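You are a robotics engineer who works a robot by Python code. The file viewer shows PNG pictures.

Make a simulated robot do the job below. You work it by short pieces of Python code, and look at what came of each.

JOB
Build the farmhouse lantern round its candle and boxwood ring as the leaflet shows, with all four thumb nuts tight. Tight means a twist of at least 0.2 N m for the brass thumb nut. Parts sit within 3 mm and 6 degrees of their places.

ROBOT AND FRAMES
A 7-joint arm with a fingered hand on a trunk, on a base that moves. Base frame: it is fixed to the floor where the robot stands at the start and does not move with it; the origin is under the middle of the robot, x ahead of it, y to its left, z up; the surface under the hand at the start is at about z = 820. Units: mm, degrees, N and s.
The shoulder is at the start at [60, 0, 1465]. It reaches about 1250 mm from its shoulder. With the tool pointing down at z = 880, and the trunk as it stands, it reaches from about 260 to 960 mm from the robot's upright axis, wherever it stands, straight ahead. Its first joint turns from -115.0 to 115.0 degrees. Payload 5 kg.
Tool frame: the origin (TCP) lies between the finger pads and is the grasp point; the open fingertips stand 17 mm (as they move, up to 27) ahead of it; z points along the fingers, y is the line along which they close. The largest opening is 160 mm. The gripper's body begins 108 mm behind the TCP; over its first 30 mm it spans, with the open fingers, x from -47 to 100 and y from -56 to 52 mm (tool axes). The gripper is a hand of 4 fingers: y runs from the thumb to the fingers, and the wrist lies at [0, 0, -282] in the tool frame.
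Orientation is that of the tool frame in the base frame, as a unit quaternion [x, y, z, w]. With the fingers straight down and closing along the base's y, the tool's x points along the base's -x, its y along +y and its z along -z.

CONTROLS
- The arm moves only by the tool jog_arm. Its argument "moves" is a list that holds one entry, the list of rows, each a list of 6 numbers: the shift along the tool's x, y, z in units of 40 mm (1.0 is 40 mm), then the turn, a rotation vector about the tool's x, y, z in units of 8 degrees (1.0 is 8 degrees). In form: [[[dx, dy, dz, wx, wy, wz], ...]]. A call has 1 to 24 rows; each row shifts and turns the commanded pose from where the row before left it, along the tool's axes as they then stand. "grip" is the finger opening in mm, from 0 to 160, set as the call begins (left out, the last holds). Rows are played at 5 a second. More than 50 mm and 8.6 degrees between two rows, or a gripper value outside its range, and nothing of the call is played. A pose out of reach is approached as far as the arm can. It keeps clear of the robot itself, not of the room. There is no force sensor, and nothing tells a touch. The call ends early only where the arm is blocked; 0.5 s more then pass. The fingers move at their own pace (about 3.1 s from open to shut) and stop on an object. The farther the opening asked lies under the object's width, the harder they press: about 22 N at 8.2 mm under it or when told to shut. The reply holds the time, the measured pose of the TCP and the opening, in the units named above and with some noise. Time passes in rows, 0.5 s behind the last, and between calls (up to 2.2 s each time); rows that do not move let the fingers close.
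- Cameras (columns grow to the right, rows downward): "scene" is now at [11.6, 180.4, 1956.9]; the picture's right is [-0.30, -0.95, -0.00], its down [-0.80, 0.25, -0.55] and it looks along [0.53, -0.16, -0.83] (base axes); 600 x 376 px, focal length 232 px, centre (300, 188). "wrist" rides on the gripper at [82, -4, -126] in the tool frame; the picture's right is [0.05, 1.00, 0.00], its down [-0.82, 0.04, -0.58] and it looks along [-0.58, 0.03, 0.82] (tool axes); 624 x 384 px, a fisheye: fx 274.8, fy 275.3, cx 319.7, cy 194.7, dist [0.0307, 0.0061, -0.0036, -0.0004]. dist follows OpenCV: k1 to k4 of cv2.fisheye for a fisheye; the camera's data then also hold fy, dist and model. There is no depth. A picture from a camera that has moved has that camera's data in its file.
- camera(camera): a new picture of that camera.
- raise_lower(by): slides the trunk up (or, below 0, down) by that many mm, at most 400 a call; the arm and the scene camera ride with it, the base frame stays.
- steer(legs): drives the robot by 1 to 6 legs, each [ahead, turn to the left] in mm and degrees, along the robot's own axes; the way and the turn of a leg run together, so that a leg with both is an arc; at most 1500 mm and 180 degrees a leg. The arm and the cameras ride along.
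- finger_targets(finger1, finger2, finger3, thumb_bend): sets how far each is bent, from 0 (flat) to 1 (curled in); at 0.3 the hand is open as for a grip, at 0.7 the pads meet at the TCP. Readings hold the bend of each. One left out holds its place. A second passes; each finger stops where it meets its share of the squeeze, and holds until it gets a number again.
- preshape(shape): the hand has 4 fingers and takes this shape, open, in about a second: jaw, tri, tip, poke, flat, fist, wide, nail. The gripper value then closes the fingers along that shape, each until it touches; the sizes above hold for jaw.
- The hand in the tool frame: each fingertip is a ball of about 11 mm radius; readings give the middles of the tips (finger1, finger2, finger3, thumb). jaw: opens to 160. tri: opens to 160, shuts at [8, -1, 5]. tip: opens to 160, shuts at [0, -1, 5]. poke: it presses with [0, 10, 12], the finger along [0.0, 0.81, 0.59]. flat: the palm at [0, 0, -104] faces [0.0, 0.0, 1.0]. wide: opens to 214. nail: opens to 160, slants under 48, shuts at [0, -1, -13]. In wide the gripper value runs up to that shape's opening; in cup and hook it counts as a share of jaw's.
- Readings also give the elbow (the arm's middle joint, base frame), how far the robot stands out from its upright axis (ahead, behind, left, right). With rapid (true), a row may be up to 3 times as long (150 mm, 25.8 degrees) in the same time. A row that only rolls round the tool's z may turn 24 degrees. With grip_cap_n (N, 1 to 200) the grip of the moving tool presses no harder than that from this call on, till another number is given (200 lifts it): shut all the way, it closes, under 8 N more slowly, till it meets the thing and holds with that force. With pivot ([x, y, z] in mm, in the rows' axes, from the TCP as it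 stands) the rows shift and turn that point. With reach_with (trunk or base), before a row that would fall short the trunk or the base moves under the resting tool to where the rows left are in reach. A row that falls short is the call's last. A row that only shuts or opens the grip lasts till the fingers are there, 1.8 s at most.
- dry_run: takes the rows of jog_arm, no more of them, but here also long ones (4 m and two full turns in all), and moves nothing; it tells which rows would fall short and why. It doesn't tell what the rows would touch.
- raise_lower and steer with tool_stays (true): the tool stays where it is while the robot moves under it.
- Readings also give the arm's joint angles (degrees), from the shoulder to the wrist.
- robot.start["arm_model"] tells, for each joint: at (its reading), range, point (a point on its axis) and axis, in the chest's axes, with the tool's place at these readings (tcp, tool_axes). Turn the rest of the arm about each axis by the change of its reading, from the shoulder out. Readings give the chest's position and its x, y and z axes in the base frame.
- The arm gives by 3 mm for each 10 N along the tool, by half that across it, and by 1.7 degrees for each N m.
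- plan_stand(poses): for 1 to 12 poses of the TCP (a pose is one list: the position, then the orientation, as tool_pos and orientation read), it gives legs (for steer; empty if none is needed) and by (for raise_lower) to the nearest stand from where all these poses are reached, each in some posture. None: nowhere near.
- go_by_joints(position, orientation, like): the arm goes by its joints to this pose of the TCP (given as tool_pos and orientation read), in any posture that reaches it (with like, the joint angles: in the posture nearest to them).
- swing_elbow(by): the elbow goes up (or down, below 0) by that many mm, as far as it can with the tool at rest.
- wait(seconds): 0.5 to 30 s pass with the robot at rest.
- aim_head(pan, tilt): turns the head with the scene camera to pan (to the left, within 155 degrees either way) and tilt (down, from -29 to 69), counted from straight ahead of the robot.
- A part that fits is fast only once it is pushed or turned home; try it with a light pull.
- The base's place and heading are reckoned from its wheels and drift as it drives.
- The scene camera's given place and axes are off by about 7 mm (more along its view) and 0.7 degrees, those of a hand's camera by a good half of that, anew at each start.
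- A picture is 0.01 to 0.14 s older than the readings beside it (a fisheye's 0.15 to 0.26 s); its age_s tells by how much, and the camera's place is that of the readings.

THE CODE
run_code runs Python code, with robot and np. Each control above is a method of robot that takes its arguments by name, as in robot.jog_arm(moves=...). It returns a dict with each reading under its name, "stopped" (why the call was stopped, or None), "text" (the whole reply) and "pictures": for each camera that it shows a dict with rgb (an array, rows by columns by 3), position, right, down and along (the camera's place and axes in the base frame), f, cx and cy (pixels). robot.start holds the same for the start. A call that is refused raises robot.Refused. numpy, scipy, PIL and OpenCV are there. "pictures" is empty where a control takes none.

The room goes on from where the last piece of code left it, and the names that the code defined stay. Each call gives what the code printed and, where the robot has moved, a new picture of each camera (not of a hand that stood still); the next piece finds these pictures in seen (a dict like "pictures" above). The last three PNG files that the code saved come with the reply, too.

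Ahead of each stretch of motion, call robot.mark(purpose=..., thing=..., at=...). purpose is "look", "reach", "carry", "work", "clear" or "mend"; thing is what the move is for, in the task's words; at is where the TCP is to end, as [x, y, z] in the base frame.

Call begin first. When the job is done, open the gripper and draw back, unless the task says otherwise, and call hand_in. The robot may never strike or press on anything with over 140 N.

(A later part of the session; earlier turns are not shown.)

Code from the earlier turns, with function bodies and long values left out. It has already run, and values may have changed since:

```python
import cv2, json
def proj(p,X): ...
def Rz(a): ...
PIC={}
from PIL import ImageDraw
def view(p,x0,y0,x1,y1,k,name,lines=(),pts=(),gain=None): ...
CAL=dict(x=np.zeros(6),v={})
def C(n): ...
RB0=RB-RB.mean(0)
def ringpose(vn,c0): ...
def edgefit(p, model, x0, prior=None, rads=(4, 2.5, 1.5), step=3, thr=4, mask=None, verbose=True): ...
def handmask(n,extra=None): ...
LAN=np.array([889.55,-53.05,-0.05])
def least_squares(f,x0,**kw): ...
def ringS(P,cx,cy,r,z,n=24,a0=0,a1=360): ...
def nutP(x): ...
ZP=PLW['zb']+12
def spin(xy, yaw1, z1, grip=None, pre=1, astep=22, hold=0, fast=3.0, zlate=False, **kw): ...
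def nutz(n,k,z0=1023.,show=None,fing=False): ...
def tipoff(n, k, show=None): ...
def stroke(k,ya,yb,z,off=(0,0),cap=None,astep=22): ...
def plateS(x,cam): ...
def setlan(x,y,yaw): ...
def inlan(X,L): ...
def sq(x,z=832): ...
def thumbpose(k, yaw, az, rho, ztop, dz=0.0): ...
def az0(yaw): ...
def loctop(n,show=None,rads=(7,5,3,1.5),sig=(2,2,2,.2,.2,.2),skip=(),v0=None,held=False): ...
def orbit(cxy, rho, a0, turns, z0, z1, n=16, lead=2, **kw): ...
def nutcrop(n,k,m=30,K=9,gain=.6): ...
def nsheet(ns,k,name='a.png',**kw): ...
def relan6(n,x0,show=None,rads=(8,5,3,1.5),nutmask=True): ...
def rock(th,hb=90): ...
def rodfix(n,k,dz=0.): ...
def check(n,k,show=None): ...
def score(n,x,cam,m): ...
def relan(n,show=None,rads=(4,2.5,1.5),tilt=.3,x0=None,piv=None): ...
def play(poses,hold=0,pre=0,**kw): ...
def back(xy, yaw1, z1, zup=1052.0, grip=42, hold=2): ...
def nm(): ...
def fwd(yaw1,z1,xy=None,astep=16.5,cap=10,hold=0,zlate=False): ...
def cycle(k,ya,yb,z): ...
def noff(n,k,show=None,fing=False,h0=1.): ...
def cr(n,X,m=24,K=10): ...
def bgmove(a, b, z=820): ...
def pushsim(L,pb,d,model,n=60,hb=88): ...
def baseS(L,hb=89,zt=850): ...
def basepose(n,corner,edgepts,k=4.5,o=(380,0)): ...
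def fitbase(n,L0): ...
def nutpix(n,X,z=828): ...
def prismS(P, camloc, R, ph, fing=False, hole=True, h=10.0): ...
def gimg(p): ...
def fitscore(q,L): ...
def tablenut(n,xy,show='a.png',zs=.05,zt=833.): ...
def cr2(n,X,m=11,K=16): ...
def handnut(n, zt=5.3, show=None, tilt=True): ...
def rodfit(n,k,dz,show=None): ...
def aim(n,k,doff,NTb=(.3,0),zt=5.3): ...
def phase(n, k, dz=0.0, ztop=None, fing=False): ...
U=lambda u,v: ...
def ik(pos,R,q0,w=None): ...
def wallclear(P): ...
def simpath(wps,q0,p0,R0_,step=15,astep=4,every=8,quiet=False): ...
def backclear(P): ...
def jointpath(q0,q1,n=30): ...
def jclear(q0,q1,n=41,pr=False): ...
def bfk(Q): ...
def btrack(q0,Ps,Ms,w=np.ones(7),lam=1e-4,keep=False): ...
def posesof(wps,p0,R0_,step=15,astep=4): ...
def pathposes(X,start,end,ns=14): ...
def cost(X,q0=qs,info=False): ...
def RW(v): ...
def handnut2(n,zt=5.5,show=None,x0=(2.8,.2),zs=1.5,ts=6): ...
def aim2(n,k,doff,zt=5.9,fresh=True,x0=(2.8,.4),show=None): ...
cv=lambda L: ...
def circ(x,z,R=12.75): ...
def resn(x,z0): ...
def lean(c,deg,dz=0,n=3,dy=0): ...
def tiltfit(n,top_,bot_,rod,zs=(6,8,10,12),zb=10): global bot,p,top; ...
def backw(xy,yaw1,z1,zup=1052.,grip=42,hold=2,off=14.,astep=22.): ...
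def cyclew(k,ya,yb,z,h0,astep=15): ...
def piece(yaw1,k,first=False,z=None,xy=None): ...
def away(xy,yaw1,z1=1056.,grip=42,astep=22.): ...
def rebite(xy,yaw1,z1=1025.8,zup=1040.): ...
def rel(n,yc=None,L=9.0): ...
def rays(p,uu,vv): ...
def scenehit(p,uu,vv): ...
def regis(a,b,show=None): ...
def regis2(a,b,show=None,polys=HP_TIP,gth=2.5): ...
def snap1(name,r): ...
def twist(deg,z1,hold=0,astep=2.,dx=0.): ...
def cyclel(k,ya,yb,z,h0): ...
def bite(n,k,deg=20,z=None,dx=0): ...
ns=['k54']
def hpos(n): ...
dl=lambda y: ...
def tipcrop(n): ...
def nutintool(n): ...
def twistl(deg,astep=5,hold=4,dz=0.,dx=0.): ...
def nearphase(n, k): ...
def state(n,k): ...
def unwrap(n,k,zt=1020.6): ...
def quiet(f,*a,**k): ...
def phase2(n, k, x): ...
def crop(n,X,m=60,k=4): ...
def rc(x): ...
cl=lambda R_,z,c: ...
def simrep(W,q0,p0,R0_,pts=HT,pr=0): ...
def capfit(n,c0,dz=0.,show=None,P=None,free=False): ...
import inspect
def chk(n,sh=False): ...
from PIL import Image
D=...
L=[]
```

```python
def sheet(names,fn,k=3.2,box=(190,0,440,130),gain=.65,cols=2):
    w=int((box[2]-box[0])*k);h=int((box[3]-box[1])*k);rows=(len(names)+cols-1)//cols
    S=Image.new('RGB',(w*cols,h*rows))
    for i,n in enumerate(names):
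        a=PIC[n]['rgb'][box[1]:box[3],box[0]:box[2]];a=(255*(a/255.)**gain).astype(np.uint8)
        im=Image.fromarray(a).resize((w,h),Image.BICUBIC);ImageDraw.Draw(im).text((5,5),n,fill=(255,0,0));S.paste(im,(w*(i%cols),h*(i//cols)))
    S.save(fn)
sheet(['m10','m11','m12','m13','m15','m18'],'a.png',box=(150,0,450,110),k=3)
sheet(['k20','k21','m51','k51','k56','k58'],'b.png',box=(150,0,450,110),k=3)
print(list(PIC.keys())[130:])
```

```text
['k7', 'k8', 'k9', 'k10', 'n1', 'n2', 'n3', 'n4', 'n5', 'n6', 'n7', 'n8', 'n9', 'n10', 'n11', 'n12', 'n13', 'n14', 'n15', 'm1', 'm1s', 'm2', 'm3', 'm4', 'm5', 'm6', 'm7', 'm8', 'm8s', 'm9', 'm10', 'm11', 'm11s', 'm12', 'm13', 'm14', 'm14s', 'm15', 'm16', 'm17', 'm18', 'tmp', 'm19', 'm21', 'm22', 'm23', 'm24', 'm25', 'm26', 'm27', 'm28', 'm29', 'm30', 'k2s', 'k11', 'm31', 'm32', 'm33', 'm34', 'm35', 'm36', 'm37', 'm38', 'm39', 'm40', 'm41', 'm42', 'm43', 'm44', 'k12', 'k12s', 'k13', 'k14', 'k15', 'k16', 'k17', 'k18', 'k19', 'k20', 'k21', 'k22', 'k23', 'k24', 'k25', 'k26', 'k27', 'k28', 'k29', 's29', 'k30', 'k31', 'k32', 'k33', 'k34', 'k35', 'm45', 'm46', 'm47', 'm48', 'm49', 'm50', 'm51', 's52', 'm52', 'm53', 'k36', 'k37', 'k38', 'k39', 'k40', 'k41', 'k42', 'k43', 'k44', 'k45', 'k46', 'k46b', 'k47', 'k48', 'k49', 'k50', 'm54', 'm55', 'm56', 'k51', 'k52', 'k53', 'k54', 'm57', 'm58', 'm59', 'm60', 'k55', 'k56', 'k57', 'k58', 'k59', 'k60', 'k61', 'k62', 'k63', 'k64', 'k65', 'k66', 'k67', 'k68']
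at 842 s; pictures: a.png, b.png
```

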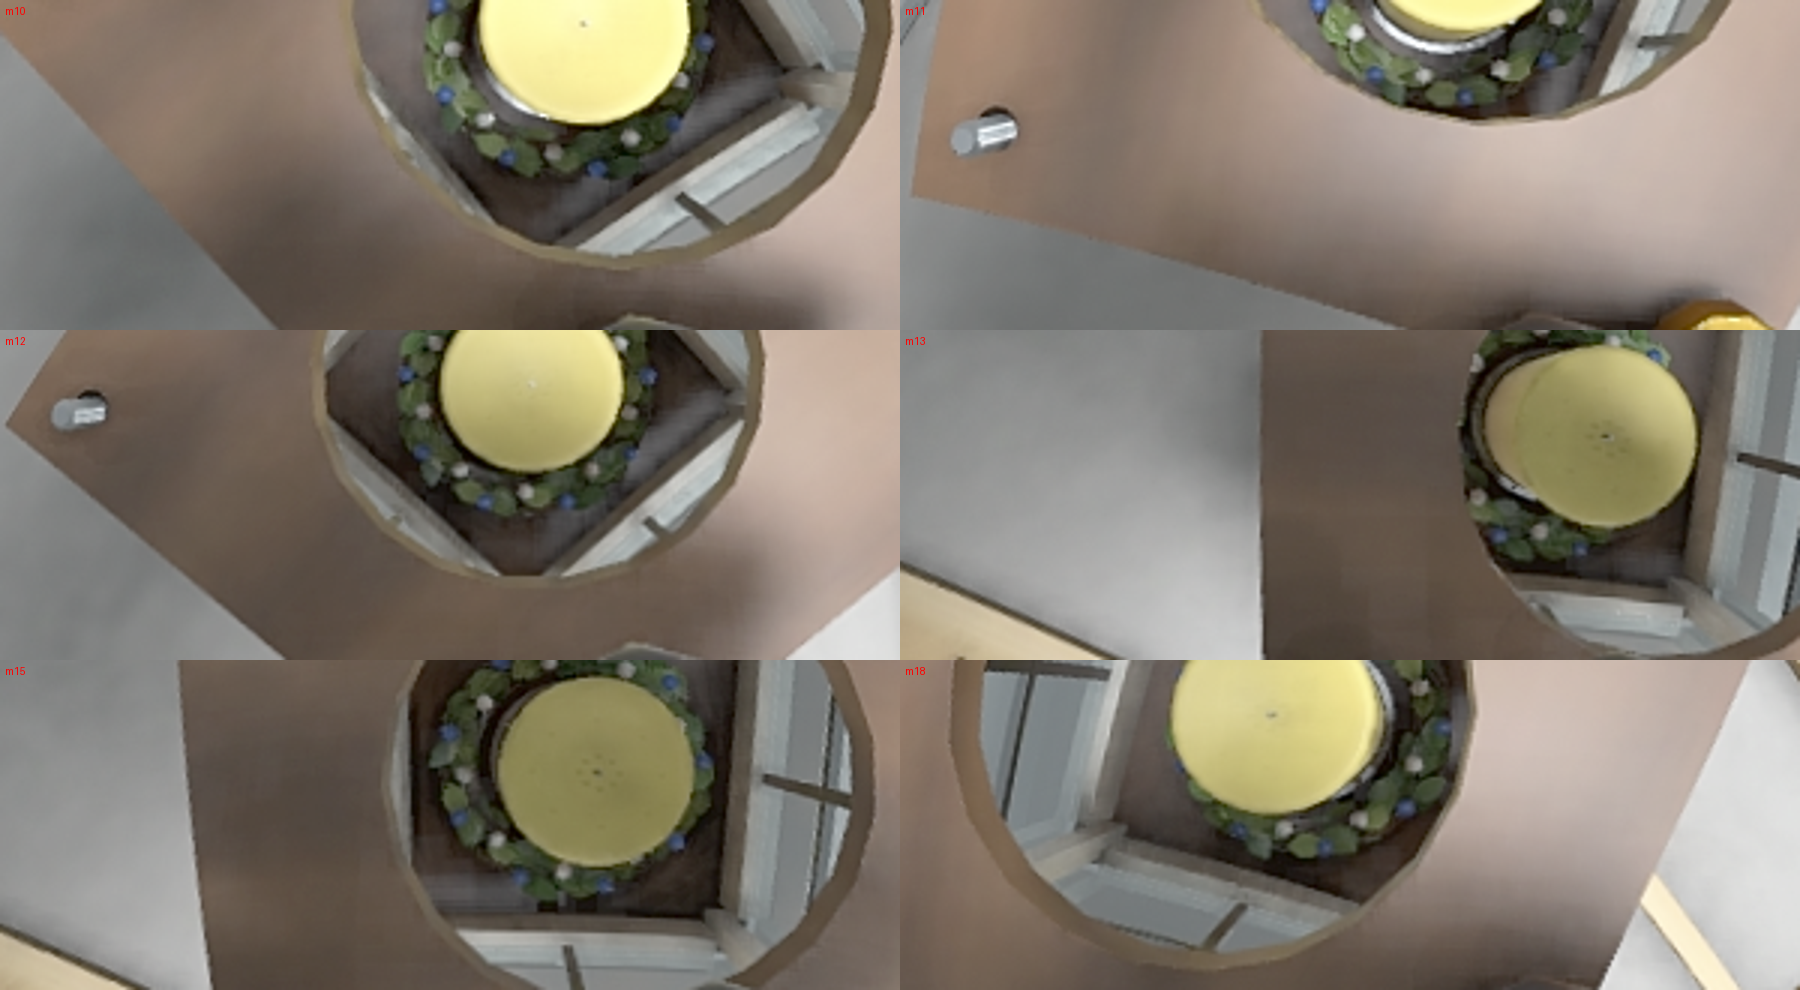

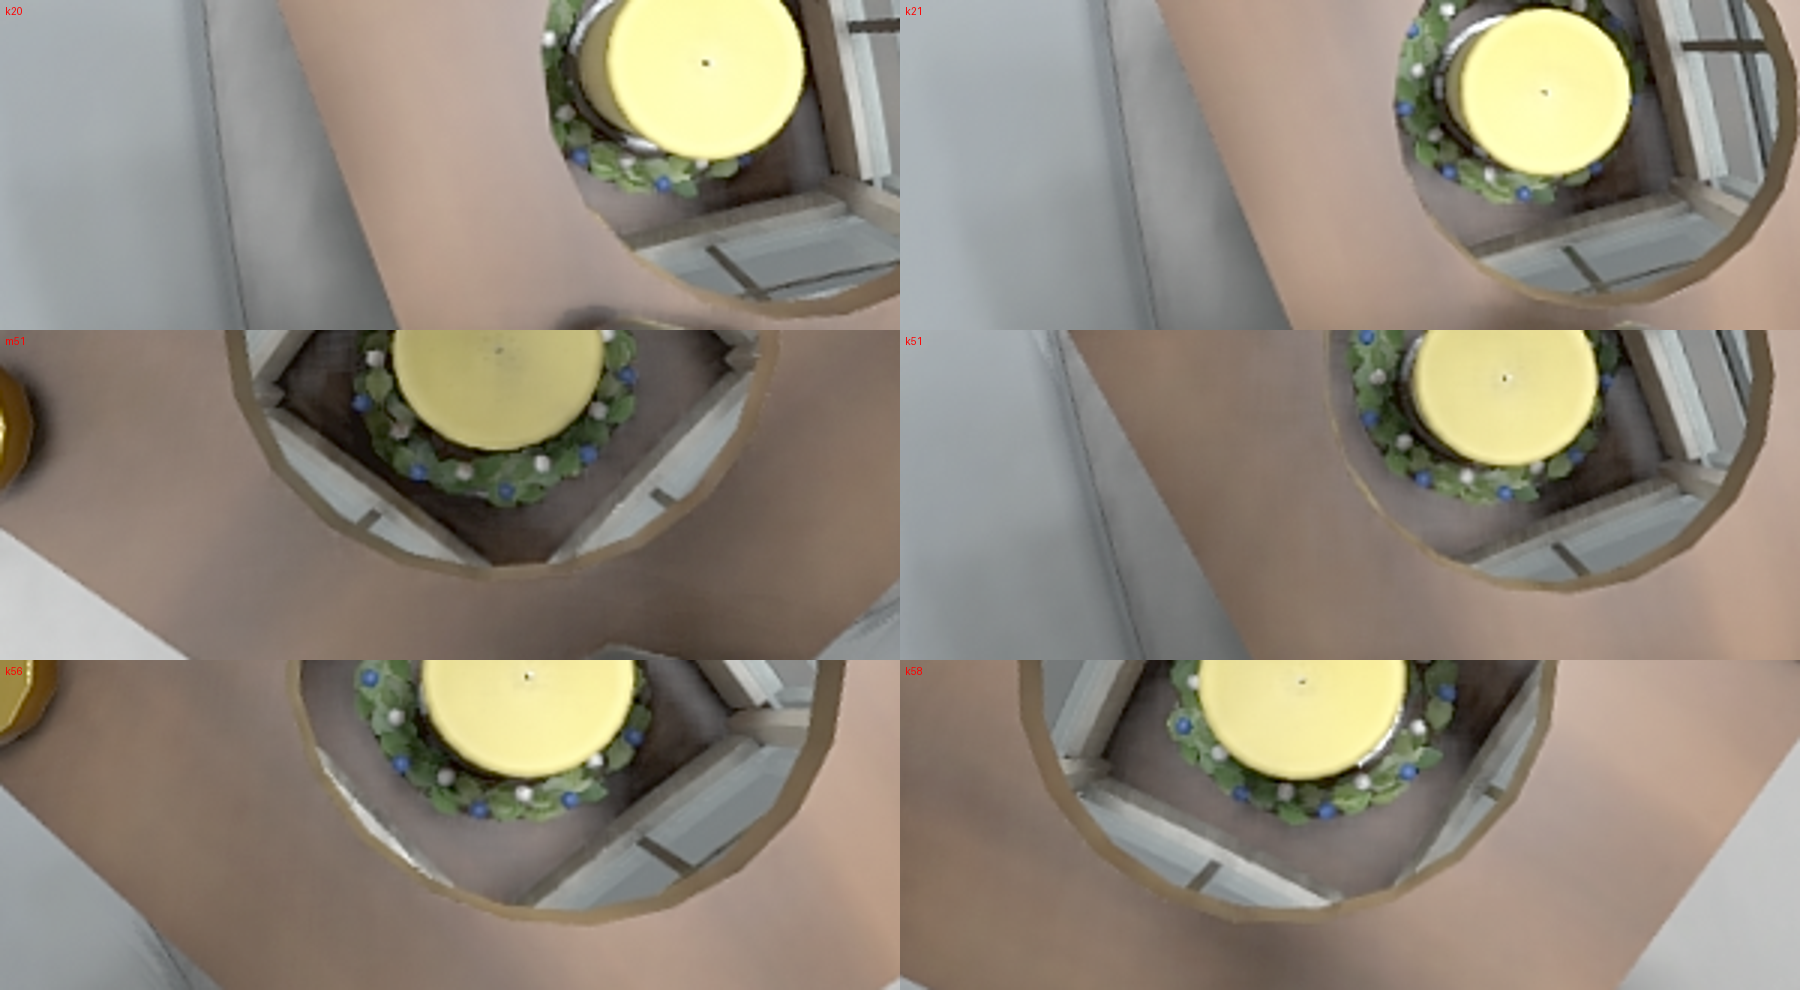

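```python
def berrymaps(n):
    a=PIC[n]['rgb'].astype(float);g=cv2.GaussianBlur(a,(0,0),1.0)
    B=g[...,2]-0.5*(g[...,0]+g[...,1]);B=B-cv2.GaussianBlur(B,(0,0),4)
    Wt=g[...,2]*0.5+g[...,0]*0.5-np.abs(g[...,0]-g[...,2])*1.0-np.clip(g[...,1]-g[...,0],0,None);Wt=Wt-cv2.GaussianBlur(Wt,(0,0),3.5)
    return B,Wt
from scipy.ndimage import map_coordinates
def ringmodel(x):
    a=np.radians(x[3]+20*np.arange(18));r=np.array([43.2,37]*9)
    return np.c_[x[0]+r*np.cos(a),x[1]+r*np.sin(a),x[2]+np.array([-.25,.25]*9)]
def vis(p,X,xl):
    c=p['position'];ok=np.ones(len(X),bool)
    for z in(ZP,ZP-12):
        t=(z-c[2])/(X[:,2]-c[2]);Q=c[:2]+t[:,None]*(X[:,:2]-c[:2]);ok&=np.hypot(*(Q-xl[:2]).T)<41
    for z in(957,920,880):
        t=(z-c[2])/(X[:,2]-c[2]);Q=c[:2]+t[:,None]*(X[:,:2]-c[:2]);ok&=np.hypot(*(Q-xl[:2]).T)>27
    uv=proj(p,X);return ok&(uv[:,1]>2)
def fitring(n,xl,z0=864,show=None):
    p=C(n);B,Wt=berrymaps(n);best=None
    for dx in np.arange(-7,7.1,1):
        for dy in np.arange(-7,7.1,1):
            for ph in np.arange(0,40,2):
                x=[xl[0]+dx,xl[1]+dy,z0,ph];X=ringmodel(x)[::2];uv=proj(p,X);ok=(uv[:,1]>1)
                s=map_coordinates(B,uv[ok][:,::-1].T,order=1).clip(0).sum()
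                if best is None or s>best[0]:best=(s,x)
    x=np.array(best[1],float)
    for it in range(2):
        X=ringmodel(x);uv=proj(p,X);ok=vis(p,X,xl);U=[];I=[]
        for i in np.where(ok)[0]:
            M=B if i%2==0 else Wt;u,v=uv[i];yy,xx=np.mgrid[0:130,0:624];m=np.hypot(xx-u,yy-v)<=3.5
            if not m.any():continue
            S=M[:130][m];hi=S.max()
            if hi<8:continue
            w=(S-hi*.45).clip(0);U.append([(w*xx[m]).sum()/w.sum(),(w*yy[m]).sum()/w.sum()]);I.append(i)
        U=np.array(U)
        if len(I)<4:return None
        rr=least_squares(lambda x:np.r_[(proj(p,ringmodel(x)[I])-U).ravel(),(x[2]-z0)*.3],x,loss='soft_l1',f_scale=.3);x=rr.x
    if show:view(p,150,0,450,110,5,show,gain=.65,pts=list(ringmodel(x)[I]))
    return x,len(I),np.sqrt(np.mean(rr.fun**2))
RES={}
for n in ['m51','k51','k52','k54','m57','k56','k57','k58','k59']:
    xl=relan(n,piv=np.array(LAN[:2]),tilt=.15);o=fitring(n,xl)
    if o is None:print(n,None);continue
    RES[n]=(xl,o[0]);print('>>',n,xl.round(2),'ring',o[0],o[1],round(o[2],2),'off(lantern frame)',Rz(-xl[2]).apply(np.r_[o[0][:2]-xl[:2],0])[:2].round(2))
```

```text
fit [882.51, -45.93, 6.34, -0.63, 0.11, -0.04] sd [0.16, 0.1, 0.08, 0.19, 0.16, 0.14] n 181 med 0.04
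>> m51 [882.5 -45.9   6.3  -0.6   0.1  -0. ] ring [880.9 -49.9 863.8   2.8] 9 0.3 off(lantern frame) [-2.  -3.7]
fit [881.17, -49.06, 9.3, 0.99, -0.78, -0.05] sd [0.08, 0.11, 0.07, 0.15, 0.17, 0.12] n 267 med 0.11
>> k51 [881.2 -49.1   9.3   1.   -0.8  -0.1] ring [880.6 -53.2 864.7   5.8] 6 0.22 off(lantern frame) [-1.2 -4. ]
fit [880.24, -50.15, 9.21, -0.28, -0.53, -0.09] sd [0.07, 0.12, 0.07, 0.14, 0.13, 0.12] n 238 med 0.07
>> k52 [880.2 -50.1   9.2  -0.3  -0.5  -0.1] ring [879.4 -54.1 864.1   5.9] 6 0.19 off(lantern frame) [-1.4 -3.8]
fit [880.72, -49.73, 9.37, -0.34, -0.03, -0.1] sd [0.16, 0.3, 0.08, 0.42, 0.13, 0.15] n 190 med 0.04
>> k54 [880.7 -49.7   9.4  -0.3  -0.   -0.1] ring [879.6 -53.6 864.    5.8] 6 0.24 off(lantern frame) [-1.8 -3.6]
fit [881.33, -49.76, 9.73, 0.85, 0.43, 0.51] sd [0.07, 0.09, 0.05, 0.09, 0.12, 0.12] n 310 med 0.13
>> m57 [881.3 -49.8   9.7   0.8   0.4   0.5] ring [879.5 -53.5 864.2   5.6] 5 0.17 off(lantern frame) [-2.4 -3.3]
fit [880.67, -50.56, 9.26, 1.39, -0.61, -0.17] sd [0.12, 0.13, 0.1, 0.21, 0.12, 0.16] n 212 med 0.07
>> k56 [880.7 -50.6   9.3   1.4  -0.6  -0.2] ring [879.8 -54.8 864.4   5.7] 6 0.2 off(lantern frame) [-1.6 -4. ]
fit [880.59, -48.47, 8.3, 1.22, -0.65, -0.13] sd [0.11, 0.13, 0.09, 0.2, 0.14, 0.15] n 215 med 0.07
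>> k57 [880.6 -48.5   8.3   1.2  -0.7  -0.1] ring [879.5 -52.6 864.4   4.9] 6 0.18 off(lantern frame) [-1.6 -4. ]
fit [880.66, -49.87, 8.53, -1.29, 0.25, 0.41] sd [0.06, 0.11, 0.06, 0.11, 0.12, 0.13] n 279 med 0.06
>> k58 [880.7 -49.9   8.5  -1.3   0.2   0.4] ring [878.8 -53.7 863.5   4.8] 5 0.22 off(lantern frame) [-2.4 -3.5]
fit [881.75, -49.78, 8.55, 0.28, 0.47, 0.22] sd [0.06, 0.11, 0.06, 0.11, 0.16, 0.14] n 245 med 0.07
>> k59 [881.8 -49.8   8.6   0.3   0.5   0.2] ring [880.1 -53.4 864.    4.8] 6 0.12 off(lantern frame) [-2.2 -3.4]
at 842 s; pictures: none, as the robot has not moved
```

```python
def findlan(n,xs,ys,yaws):
    p=C(n);m=handmask(n);best=None
    for a in yaws:
        for x in xs:
            for y in ys:
                xx=np.r_[x,y,a,0,0,0];cam=Rz(-a).apply(p['position']-np.r_[x,y,ZP]);s=score(n,xx,cam,m)
                if best is None or s>best[0]:best=(s,xx)
    return best[1][:3]
for n in ['m10','m11','m12','m13','m15','m18','k20','k21']:
    x0=findlan(n,np.arange(870,912,3),np.arange(-90,-40,3),np.arange(-9,30,3))
    xl=relan(n,x0=x0,piv=x0[:2],tilt=.15);o=fitring(n,xl)
    if o is None:print(n,xl,None);continue
    RES[n]=(xl,o[0]);print('>>',n,xl.round(2),'ring',o[0],o[1],round(o[2],2),'off(lantern frame)',Rz(-xl[2]).apply(np.r_[o[0][:2]-xl[:2],0])[:2].round(2))
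```

```text
fit [889.39, -54.33, -0.66, 0.0, 0.24, -0.62] sd [0.08, 0.11, 0.09, 0.16, 0.13, 0.19] n 179 med 0.06
>> m10 [889.4 -54.3  -0.7   0.    0.2  -0.6] ring [887.5 -54.8 863.8  35.9] 7 0.33 off(lantern frame) [-1.9 -0.5]
fit [868.97, -46.88, -7.38, -0.83, -0.74, 0.17] sd [0.2, 0.16, 0.05, 0.11, 0.24, 0.24] n 150 med 0.15
m11 [869.  -46.9  -7.4  -0.8  -0.7   0.2] None
fit [889.66, -82.34, 20.11, 0.07, -0.01, -0.01] sd [0.05, 0.08, 0.03, 0.06, 0.11, 0.09] n 218 med 0.04
>> m12 [889.7 -82.3  20.1   0.1  -0.   -0. ] ring [887.5 -83.1 864.1  15.7] 10 0.2 off(lantern frame) [-2.2 -0. ]
fit [889.29, -80.3, 19.98, -2.55, 0.13, 0.05] sd [0.08, 0.04, 0.05, 0.09, 0.09, 0.08] n 292 med 0.11
m13 [889.3 -80.3  20.   -2.6   0.1   0.1] None
fit [885.16, -77.68, 21.96, 1.38, 0.46, -0.0] sd [0.1, 0.08, 0.05, 0.06, 0.14, 0.08] n 275 med 0.09
>> m15 [885.2 -77.7  22.    1.4   0.5  -0. ] ring [882.9 -78.9 864.3  17.7] 7 0.19 off(lantern frame) [-2.5 -0.3]
fit [881.94, -83.01, 17.85, -1.32, -0.14, 0.15] sd [0.1, 0.09, 0.07, 0.1, 0.11, 0.13] n 270 med 0.1
>> m18 [881.9 -83.   17.9  -1.3  -0.1   0.1] ring [879.9 -84.8 863.8  12.9] 6 0.25 off(lantern frame) [-2.5 -1.1]
fit [871.08, -46.43, 17.52, 1.86, 0.49, -0.41] sd [0.09, 0.19, 0.14, 0.33, 0.19, 0.25] n 144 med 0.4
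k20 [871.1 -46.4  17.5   1.9   0.5  -0.4] None
fit [874.14, -47.55, 33.97, 2.74, -2.66, -0.06] sd [0.07, 0.11, 0.1, 0.19, 0.23, 0.14] n 129 med 0.37
k21 [874.1 -47.6  34.    2.7  -2.7  -0.1] None
at 842 s; pictures: none, as the robot has not moved
```

```python
import types
out=[]
for k,v in list(globals().items()):
    if k.startswith('_') or isinstance(v,(types.ModuleType,types.FunctionType,type)):continue
    if k.isupper() or k[0].isupper():
        s=repr(v).replace('\n',' ')
        out.append(k+'='+s[:110])
print('\n'.join(out))
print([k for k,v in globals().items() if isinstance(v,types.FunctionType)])
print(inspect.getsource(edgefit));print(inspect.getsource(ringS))
```

```text
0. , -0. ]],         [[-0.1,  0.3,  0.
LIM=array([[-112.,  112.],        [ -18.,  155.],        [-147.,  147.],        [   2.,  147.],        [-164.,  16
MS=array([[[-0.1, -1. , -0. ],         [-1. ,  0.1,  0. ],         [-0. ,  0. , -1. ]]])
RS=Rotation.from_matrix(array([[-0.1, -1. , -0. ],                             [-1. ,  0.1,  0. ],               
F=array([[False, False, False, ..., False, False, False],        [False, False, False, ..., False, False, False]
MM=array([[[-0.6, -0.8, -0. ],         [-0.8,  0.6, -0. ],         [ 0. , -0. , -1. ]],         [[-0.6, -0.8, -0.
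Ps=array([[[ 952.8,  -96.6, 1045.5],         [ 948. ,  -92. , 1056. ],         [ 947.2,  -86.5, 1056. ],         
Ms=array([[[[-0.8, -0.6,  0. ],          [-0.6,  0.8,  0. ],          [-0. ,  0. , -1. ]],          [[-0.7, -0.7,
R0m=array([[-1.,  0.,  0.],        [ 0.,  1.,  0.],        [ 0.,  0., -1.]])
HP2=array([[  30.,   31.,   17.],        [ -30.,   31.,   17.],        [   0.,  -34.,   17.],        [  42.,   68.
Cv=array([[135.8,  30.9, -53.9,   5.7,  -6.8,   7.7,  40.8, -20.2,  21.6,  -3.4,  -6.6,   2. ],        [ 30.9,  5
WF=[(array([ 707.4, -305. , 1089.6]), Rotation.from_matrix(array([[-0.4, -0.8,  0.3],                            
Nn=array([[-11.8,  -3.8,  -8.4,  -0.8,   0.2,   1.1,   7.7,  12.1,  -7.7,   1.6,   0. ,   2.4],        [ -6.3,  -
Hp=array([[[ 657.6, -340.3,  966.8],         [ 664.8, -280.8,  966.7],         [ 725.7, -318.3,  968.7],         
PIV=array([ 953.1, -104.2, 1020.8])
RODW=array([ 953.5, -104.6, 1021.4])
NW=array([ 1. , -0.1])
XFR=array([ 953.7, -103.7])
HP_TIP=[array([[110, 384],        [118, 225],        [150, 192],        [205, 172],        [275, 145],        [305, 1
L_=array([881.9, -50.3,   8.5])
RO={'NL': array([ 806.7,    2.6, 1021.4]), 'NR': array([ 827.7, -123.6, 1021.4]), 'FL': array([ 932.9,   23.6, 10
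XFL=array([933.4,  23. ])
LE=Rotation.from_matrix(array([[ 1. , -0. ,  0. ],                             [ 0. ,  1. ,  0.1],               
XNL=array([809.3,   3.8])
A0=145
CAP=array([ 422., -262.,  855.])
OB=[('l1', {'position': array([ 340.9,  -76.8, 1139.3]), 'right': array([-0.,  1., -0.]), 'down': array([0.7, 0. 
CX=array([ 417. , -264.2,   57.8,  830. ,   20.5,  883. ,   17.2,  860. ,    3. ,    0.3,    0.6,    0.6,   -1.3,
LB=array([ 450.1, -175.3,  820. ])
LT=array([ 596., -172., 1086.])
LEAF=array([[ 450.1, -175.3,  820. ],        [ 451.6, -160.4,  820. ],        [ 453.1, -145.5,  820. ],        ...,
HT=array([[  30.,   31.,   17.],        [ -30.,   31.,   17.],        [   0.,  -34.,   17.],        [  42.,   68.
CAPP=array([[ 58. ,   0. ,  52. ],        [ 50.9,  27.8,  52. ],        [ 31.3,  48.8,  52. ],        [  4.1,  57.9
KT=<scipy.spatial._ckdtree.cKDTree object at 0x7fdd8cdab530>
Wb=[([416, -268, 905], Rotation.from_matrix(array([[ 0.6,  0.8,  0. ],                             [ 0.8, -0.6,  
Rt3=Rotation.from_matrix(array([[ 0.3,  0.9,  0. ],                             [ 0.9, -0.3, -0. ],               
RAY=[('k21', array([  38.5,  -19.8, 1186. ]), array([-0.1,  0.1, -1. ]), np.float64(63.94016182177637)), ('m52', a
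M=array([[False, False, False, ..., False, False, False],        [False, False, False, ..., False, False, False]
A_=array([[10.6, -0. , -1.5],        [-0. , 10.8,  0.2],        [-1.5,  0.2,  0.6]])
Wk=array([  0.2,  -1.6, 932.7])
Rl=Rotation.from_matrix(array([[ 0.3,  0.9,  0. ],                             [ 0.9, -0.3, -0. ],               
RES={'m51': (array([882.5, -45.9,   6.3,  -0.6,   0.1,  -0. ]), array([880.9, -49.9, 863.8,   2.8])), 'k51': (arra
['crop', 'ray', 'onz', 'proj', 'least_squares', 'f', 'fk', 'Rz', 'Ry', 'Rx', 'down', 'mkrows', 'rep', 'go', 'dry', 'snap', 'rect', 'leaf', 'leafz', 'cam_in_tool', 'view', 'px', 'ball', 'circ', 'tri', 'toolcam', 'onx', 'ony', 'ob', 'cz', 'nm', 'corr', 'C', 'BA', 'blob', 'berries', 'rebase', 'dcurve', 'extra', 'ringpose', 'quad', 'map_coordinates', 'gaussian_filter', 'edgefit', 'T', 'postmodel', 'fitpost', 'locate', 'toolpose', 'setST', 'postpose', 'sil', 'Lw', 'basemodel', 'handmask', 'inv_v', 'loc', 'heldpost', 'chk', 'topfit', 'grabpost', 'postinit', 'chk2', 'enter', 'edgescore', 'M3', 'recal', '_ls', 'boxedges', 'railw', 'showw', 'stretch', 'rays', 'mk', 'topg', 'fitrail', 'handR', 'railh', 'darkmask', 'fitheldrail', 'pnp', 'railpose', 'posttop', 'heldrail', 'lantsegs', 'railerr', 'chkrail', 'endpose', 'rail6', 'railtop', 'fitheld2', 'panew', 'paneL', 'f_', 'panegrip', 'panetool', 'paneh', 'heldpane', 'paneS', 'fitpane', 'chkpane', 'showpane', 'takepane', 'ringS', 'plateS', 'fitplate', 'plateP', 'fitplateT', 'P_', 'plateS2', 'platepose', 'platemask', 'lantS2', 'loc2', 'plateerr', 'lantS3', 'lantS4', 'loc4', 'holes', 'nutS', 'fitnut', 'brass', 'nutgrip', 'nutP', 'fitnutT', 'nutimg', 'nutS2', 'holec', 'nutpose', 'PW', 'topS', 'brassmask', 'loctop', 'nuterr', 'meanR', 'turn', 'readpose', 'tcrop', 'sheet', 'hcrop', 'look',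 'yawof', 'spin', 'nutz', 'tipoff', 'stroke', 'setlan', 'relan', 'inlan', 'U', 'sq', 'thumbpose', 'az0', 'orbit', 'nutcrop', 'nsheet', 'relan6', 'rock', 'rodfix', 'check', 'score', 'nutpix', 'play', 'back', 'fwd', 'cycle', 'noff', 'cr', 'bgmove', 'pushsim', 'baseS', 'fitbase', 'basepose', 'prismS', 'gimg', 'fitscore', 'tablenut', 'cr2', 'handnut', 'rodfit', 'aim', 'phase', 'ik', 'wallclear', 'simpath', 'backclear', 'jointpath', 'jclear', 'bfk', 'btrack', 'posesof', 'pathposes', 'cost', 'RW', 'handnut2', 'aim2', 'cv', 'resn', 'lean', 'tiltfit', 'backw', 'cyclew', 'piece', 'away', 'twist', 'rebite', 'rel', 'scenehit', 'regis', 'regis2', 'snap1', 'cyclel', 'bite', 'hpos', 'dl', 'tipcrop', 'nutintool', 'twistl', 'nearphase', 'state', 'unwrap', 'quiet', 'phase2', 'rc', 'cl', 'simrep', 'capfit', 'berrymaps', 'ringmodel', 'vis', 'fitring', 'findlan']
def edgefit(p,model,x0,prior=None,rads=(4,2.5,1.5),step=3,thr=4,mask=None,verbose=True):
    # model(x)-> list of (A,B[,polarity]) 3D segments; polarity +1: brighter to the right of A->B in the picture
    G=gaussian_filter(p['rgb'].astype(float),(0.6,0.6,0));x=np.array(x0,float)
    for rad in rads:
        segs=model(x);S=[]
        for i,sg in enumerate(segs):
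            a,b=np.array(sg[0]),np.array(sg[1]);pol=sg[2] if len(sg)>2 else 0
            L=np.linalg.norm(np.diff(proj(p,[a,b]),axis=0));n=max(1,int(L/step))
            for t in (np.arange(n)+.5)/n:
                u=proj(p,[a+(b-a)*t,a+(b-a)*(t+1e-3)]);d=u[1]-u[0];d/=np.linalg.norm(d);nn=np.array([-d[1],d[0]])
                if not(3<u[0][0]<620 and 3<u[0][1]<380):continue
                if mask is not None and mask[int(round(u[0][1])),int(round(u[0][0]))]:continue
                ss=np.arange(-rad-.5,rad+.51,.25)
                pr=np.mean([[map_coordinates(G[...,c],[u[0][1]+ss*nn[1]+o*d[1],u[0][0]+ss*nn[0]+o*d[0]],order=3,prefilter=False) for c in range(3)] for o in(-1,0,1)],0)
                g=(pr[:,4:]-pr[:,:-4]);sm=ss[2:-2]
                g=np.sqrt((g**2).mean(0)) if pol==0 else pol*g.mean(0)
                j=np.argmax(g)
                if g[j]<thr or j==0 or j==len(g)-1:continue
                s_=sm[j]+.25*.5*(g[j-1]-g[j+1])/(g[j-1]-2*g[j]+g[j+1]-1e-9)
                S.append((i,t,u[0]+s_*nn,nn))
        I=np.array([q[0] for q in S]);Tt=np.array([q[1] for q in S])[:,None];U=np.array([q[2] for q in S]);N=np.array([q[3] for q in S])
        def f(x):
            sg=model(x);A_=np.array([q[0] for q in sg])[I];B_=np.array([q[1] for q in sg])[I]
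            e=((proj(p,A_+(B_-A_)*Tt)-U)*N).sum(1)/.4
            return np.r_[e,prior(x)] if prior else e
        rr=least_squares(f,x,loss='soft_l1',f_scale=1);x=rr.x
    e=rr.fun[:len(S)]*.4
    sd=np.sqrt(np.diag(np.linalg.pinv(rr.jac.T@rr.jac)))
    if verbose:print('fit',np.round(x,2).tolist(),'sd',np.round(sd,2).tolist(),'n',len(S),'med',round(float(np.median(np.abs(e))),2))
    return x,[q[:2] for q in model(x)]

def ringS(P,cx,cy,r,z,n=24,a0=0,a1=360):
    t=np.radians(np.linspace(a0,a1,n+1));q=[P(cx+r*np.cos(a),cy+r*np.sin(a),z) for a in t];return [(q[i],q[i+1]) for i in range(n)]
at 842 s; pictures: none, as the robot has not moved
```

```python
sheet(['k52','k53','m57','m58','m52','k21'],'a.png',box=(200,0,500,110),k=3)
sheet(['c7','c8','c9','c10'],'b.png',box=(0,0,624,384),k=1.5)
sheet(['r7','r8','p11','p13'],'c.png',box=(0,0,624,384),k=1.5)
```

```text
at 842 s; pictures: a.png, b.png, c.png
```

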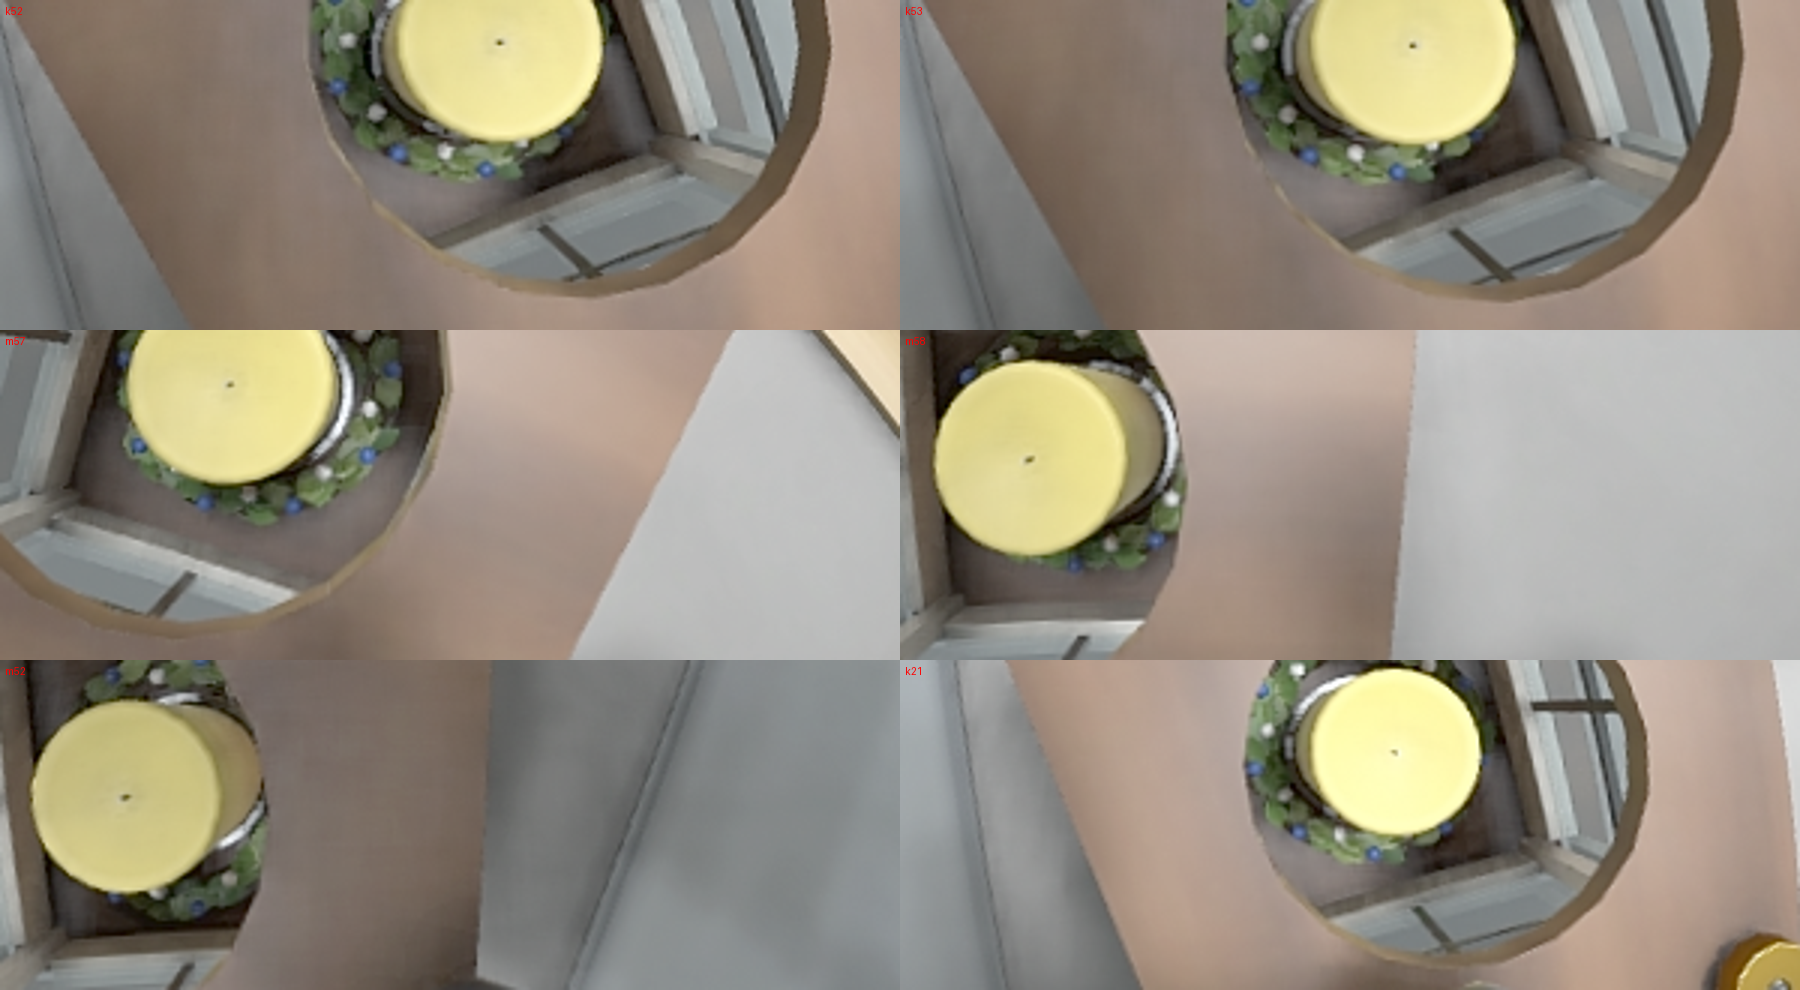

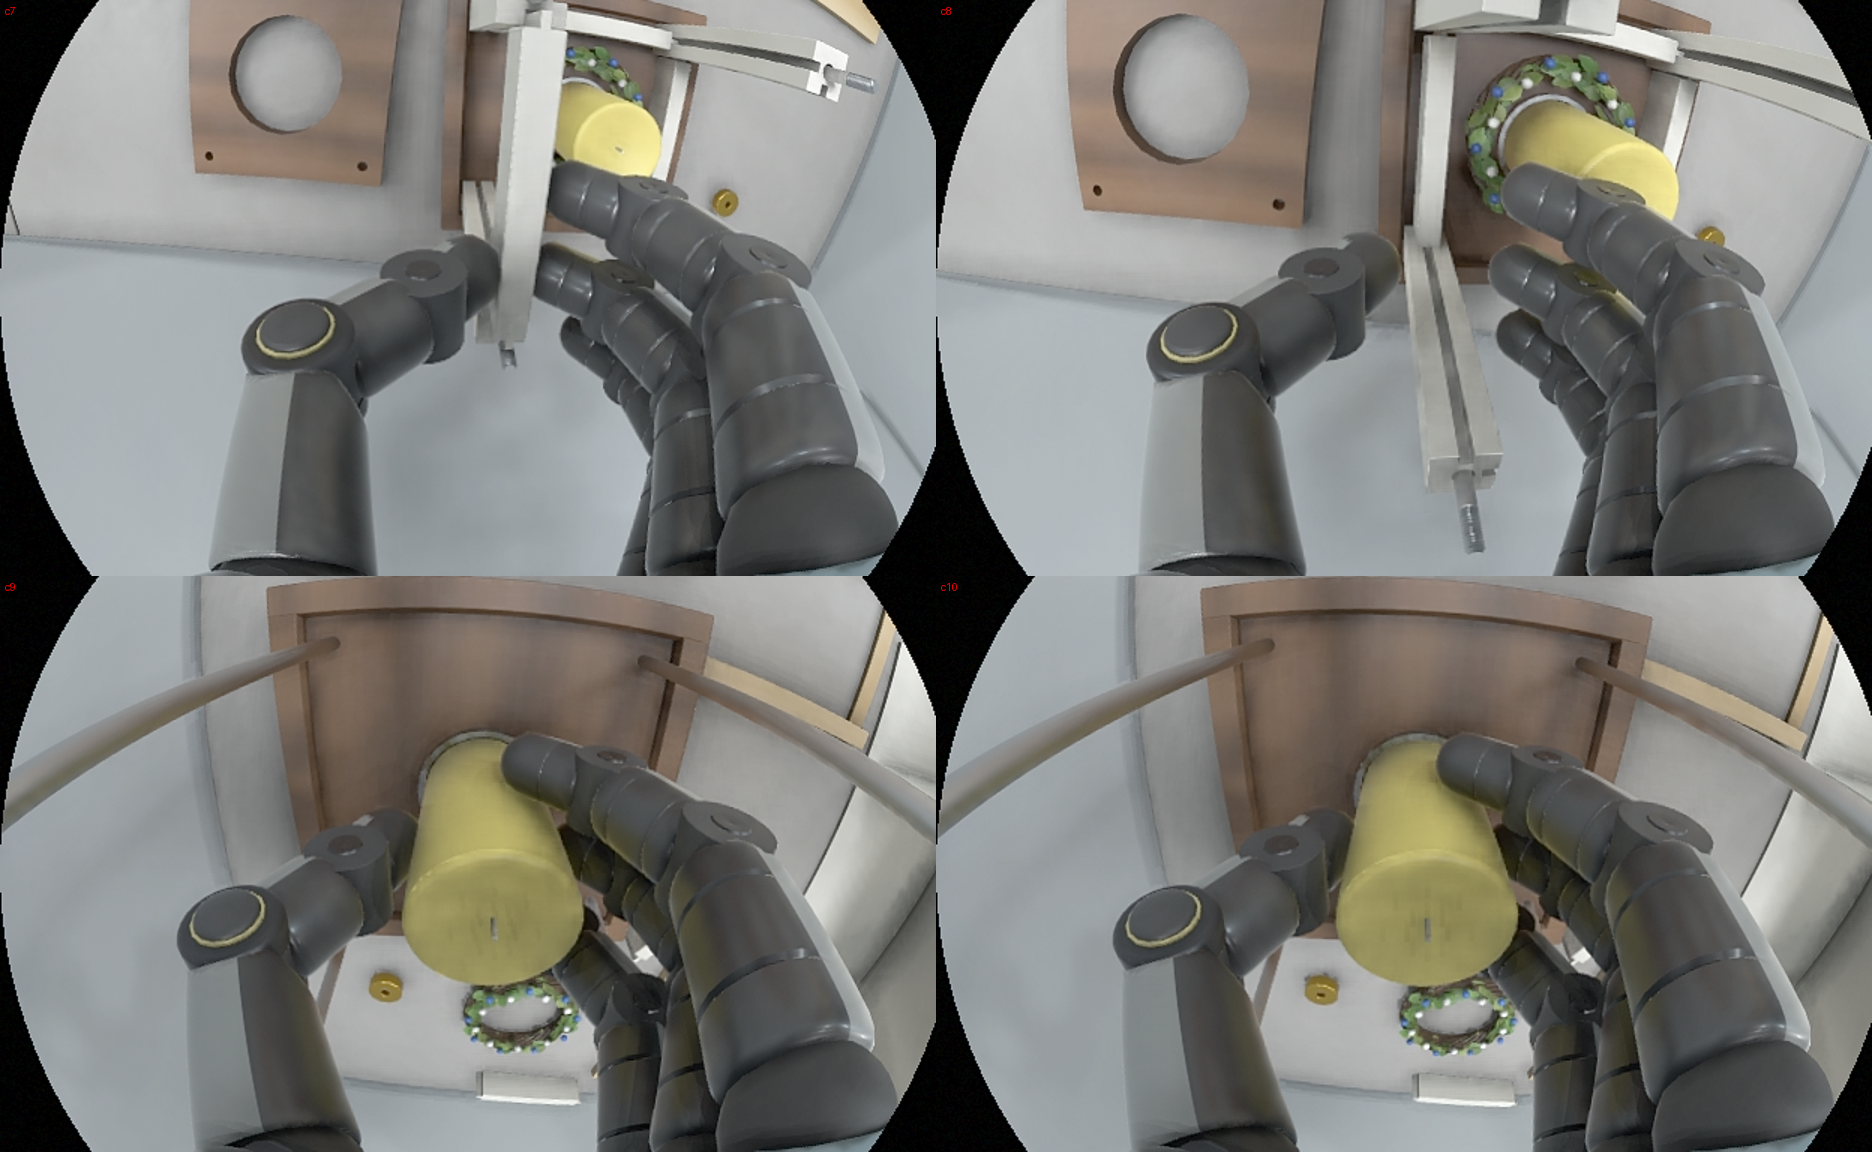

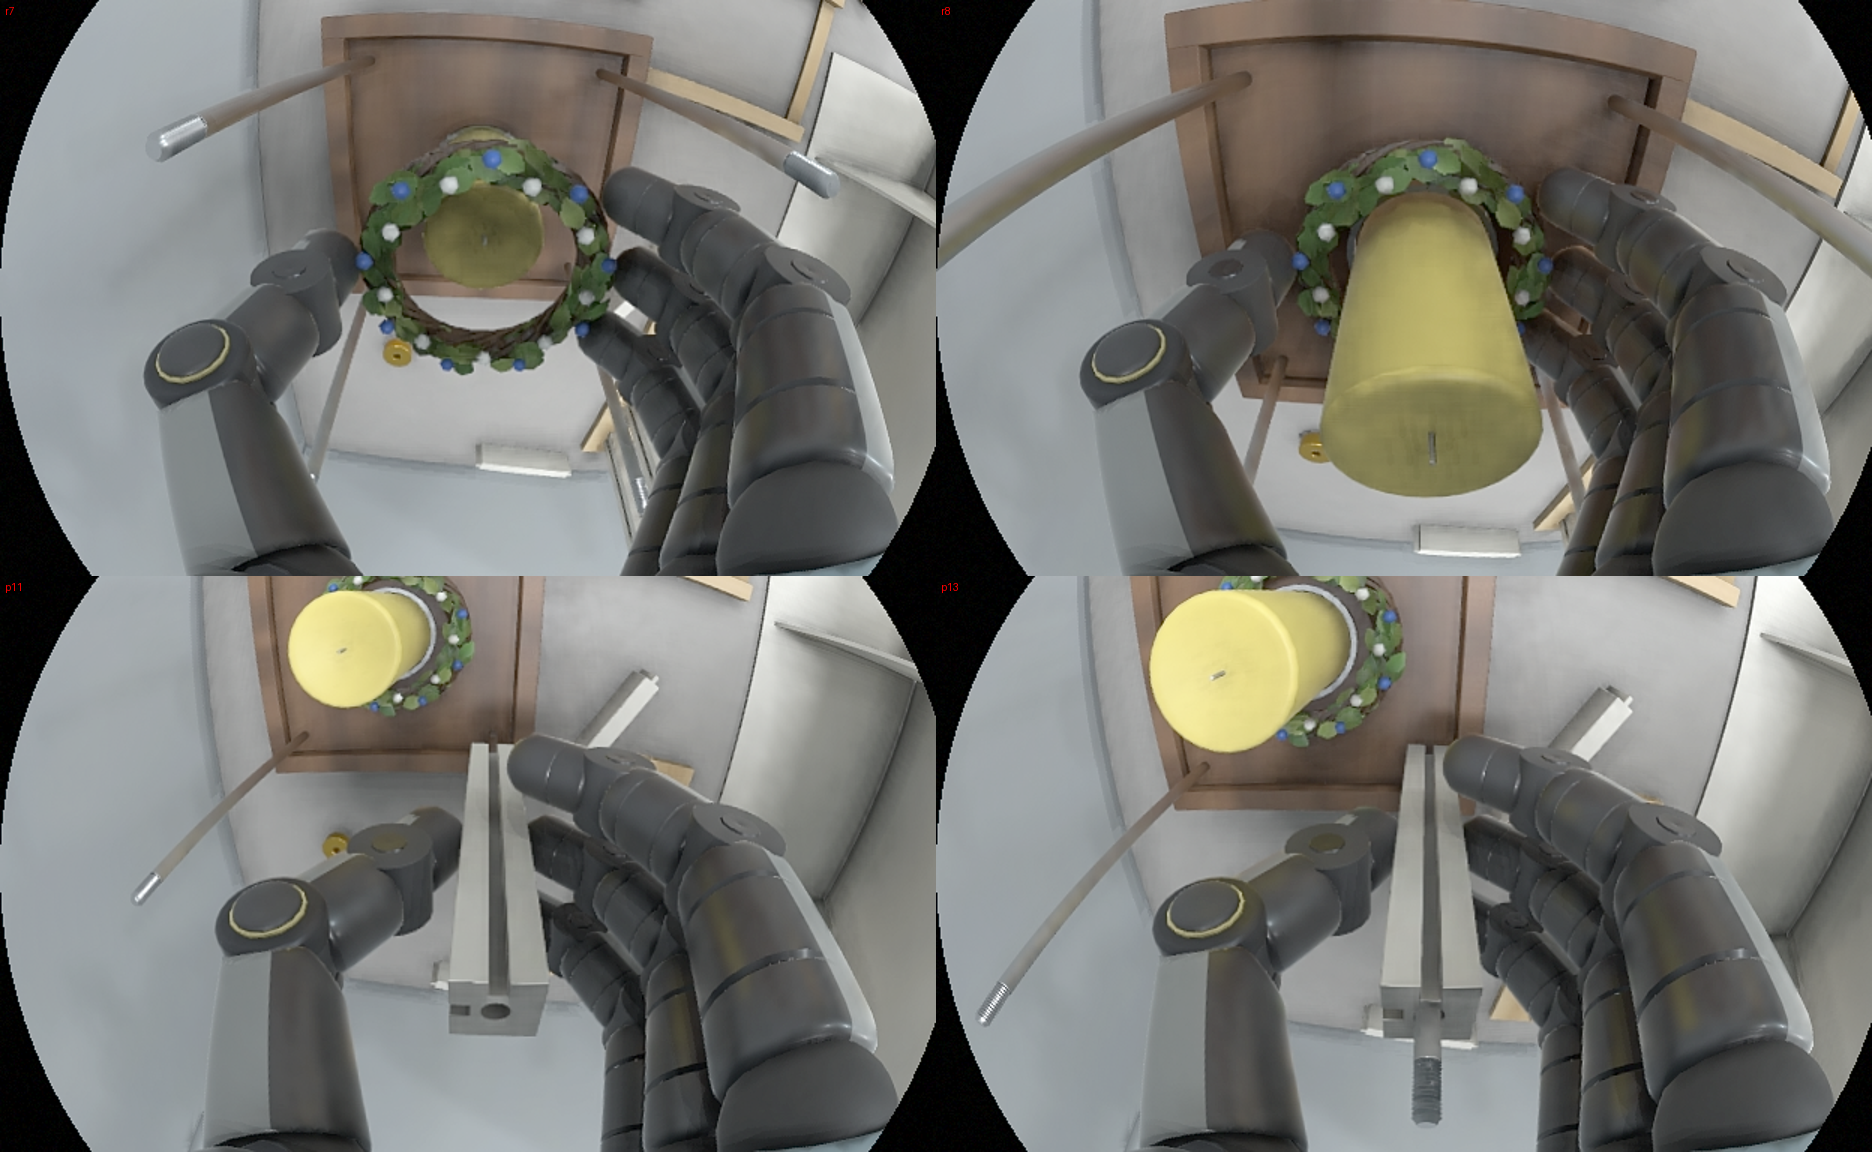

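```python
for n in('p11','p12','p13','c8','u5','u6'):print(n,n in CAL['v'])
view(PIC['p13'],130,0,330,130,8,'a.png',gain=.7)
view(PIC['m57'],220,0,360,80,11,'b.png',gain=.6)
view(PIC['k52'],290,0,430,80,11,'c.png',gain=.6)
```

```text
p11 True
p12 False
p13 True
c8 True
u5 True
u6 False
at 842 s; pictures: a.png, b.png, c.png
```

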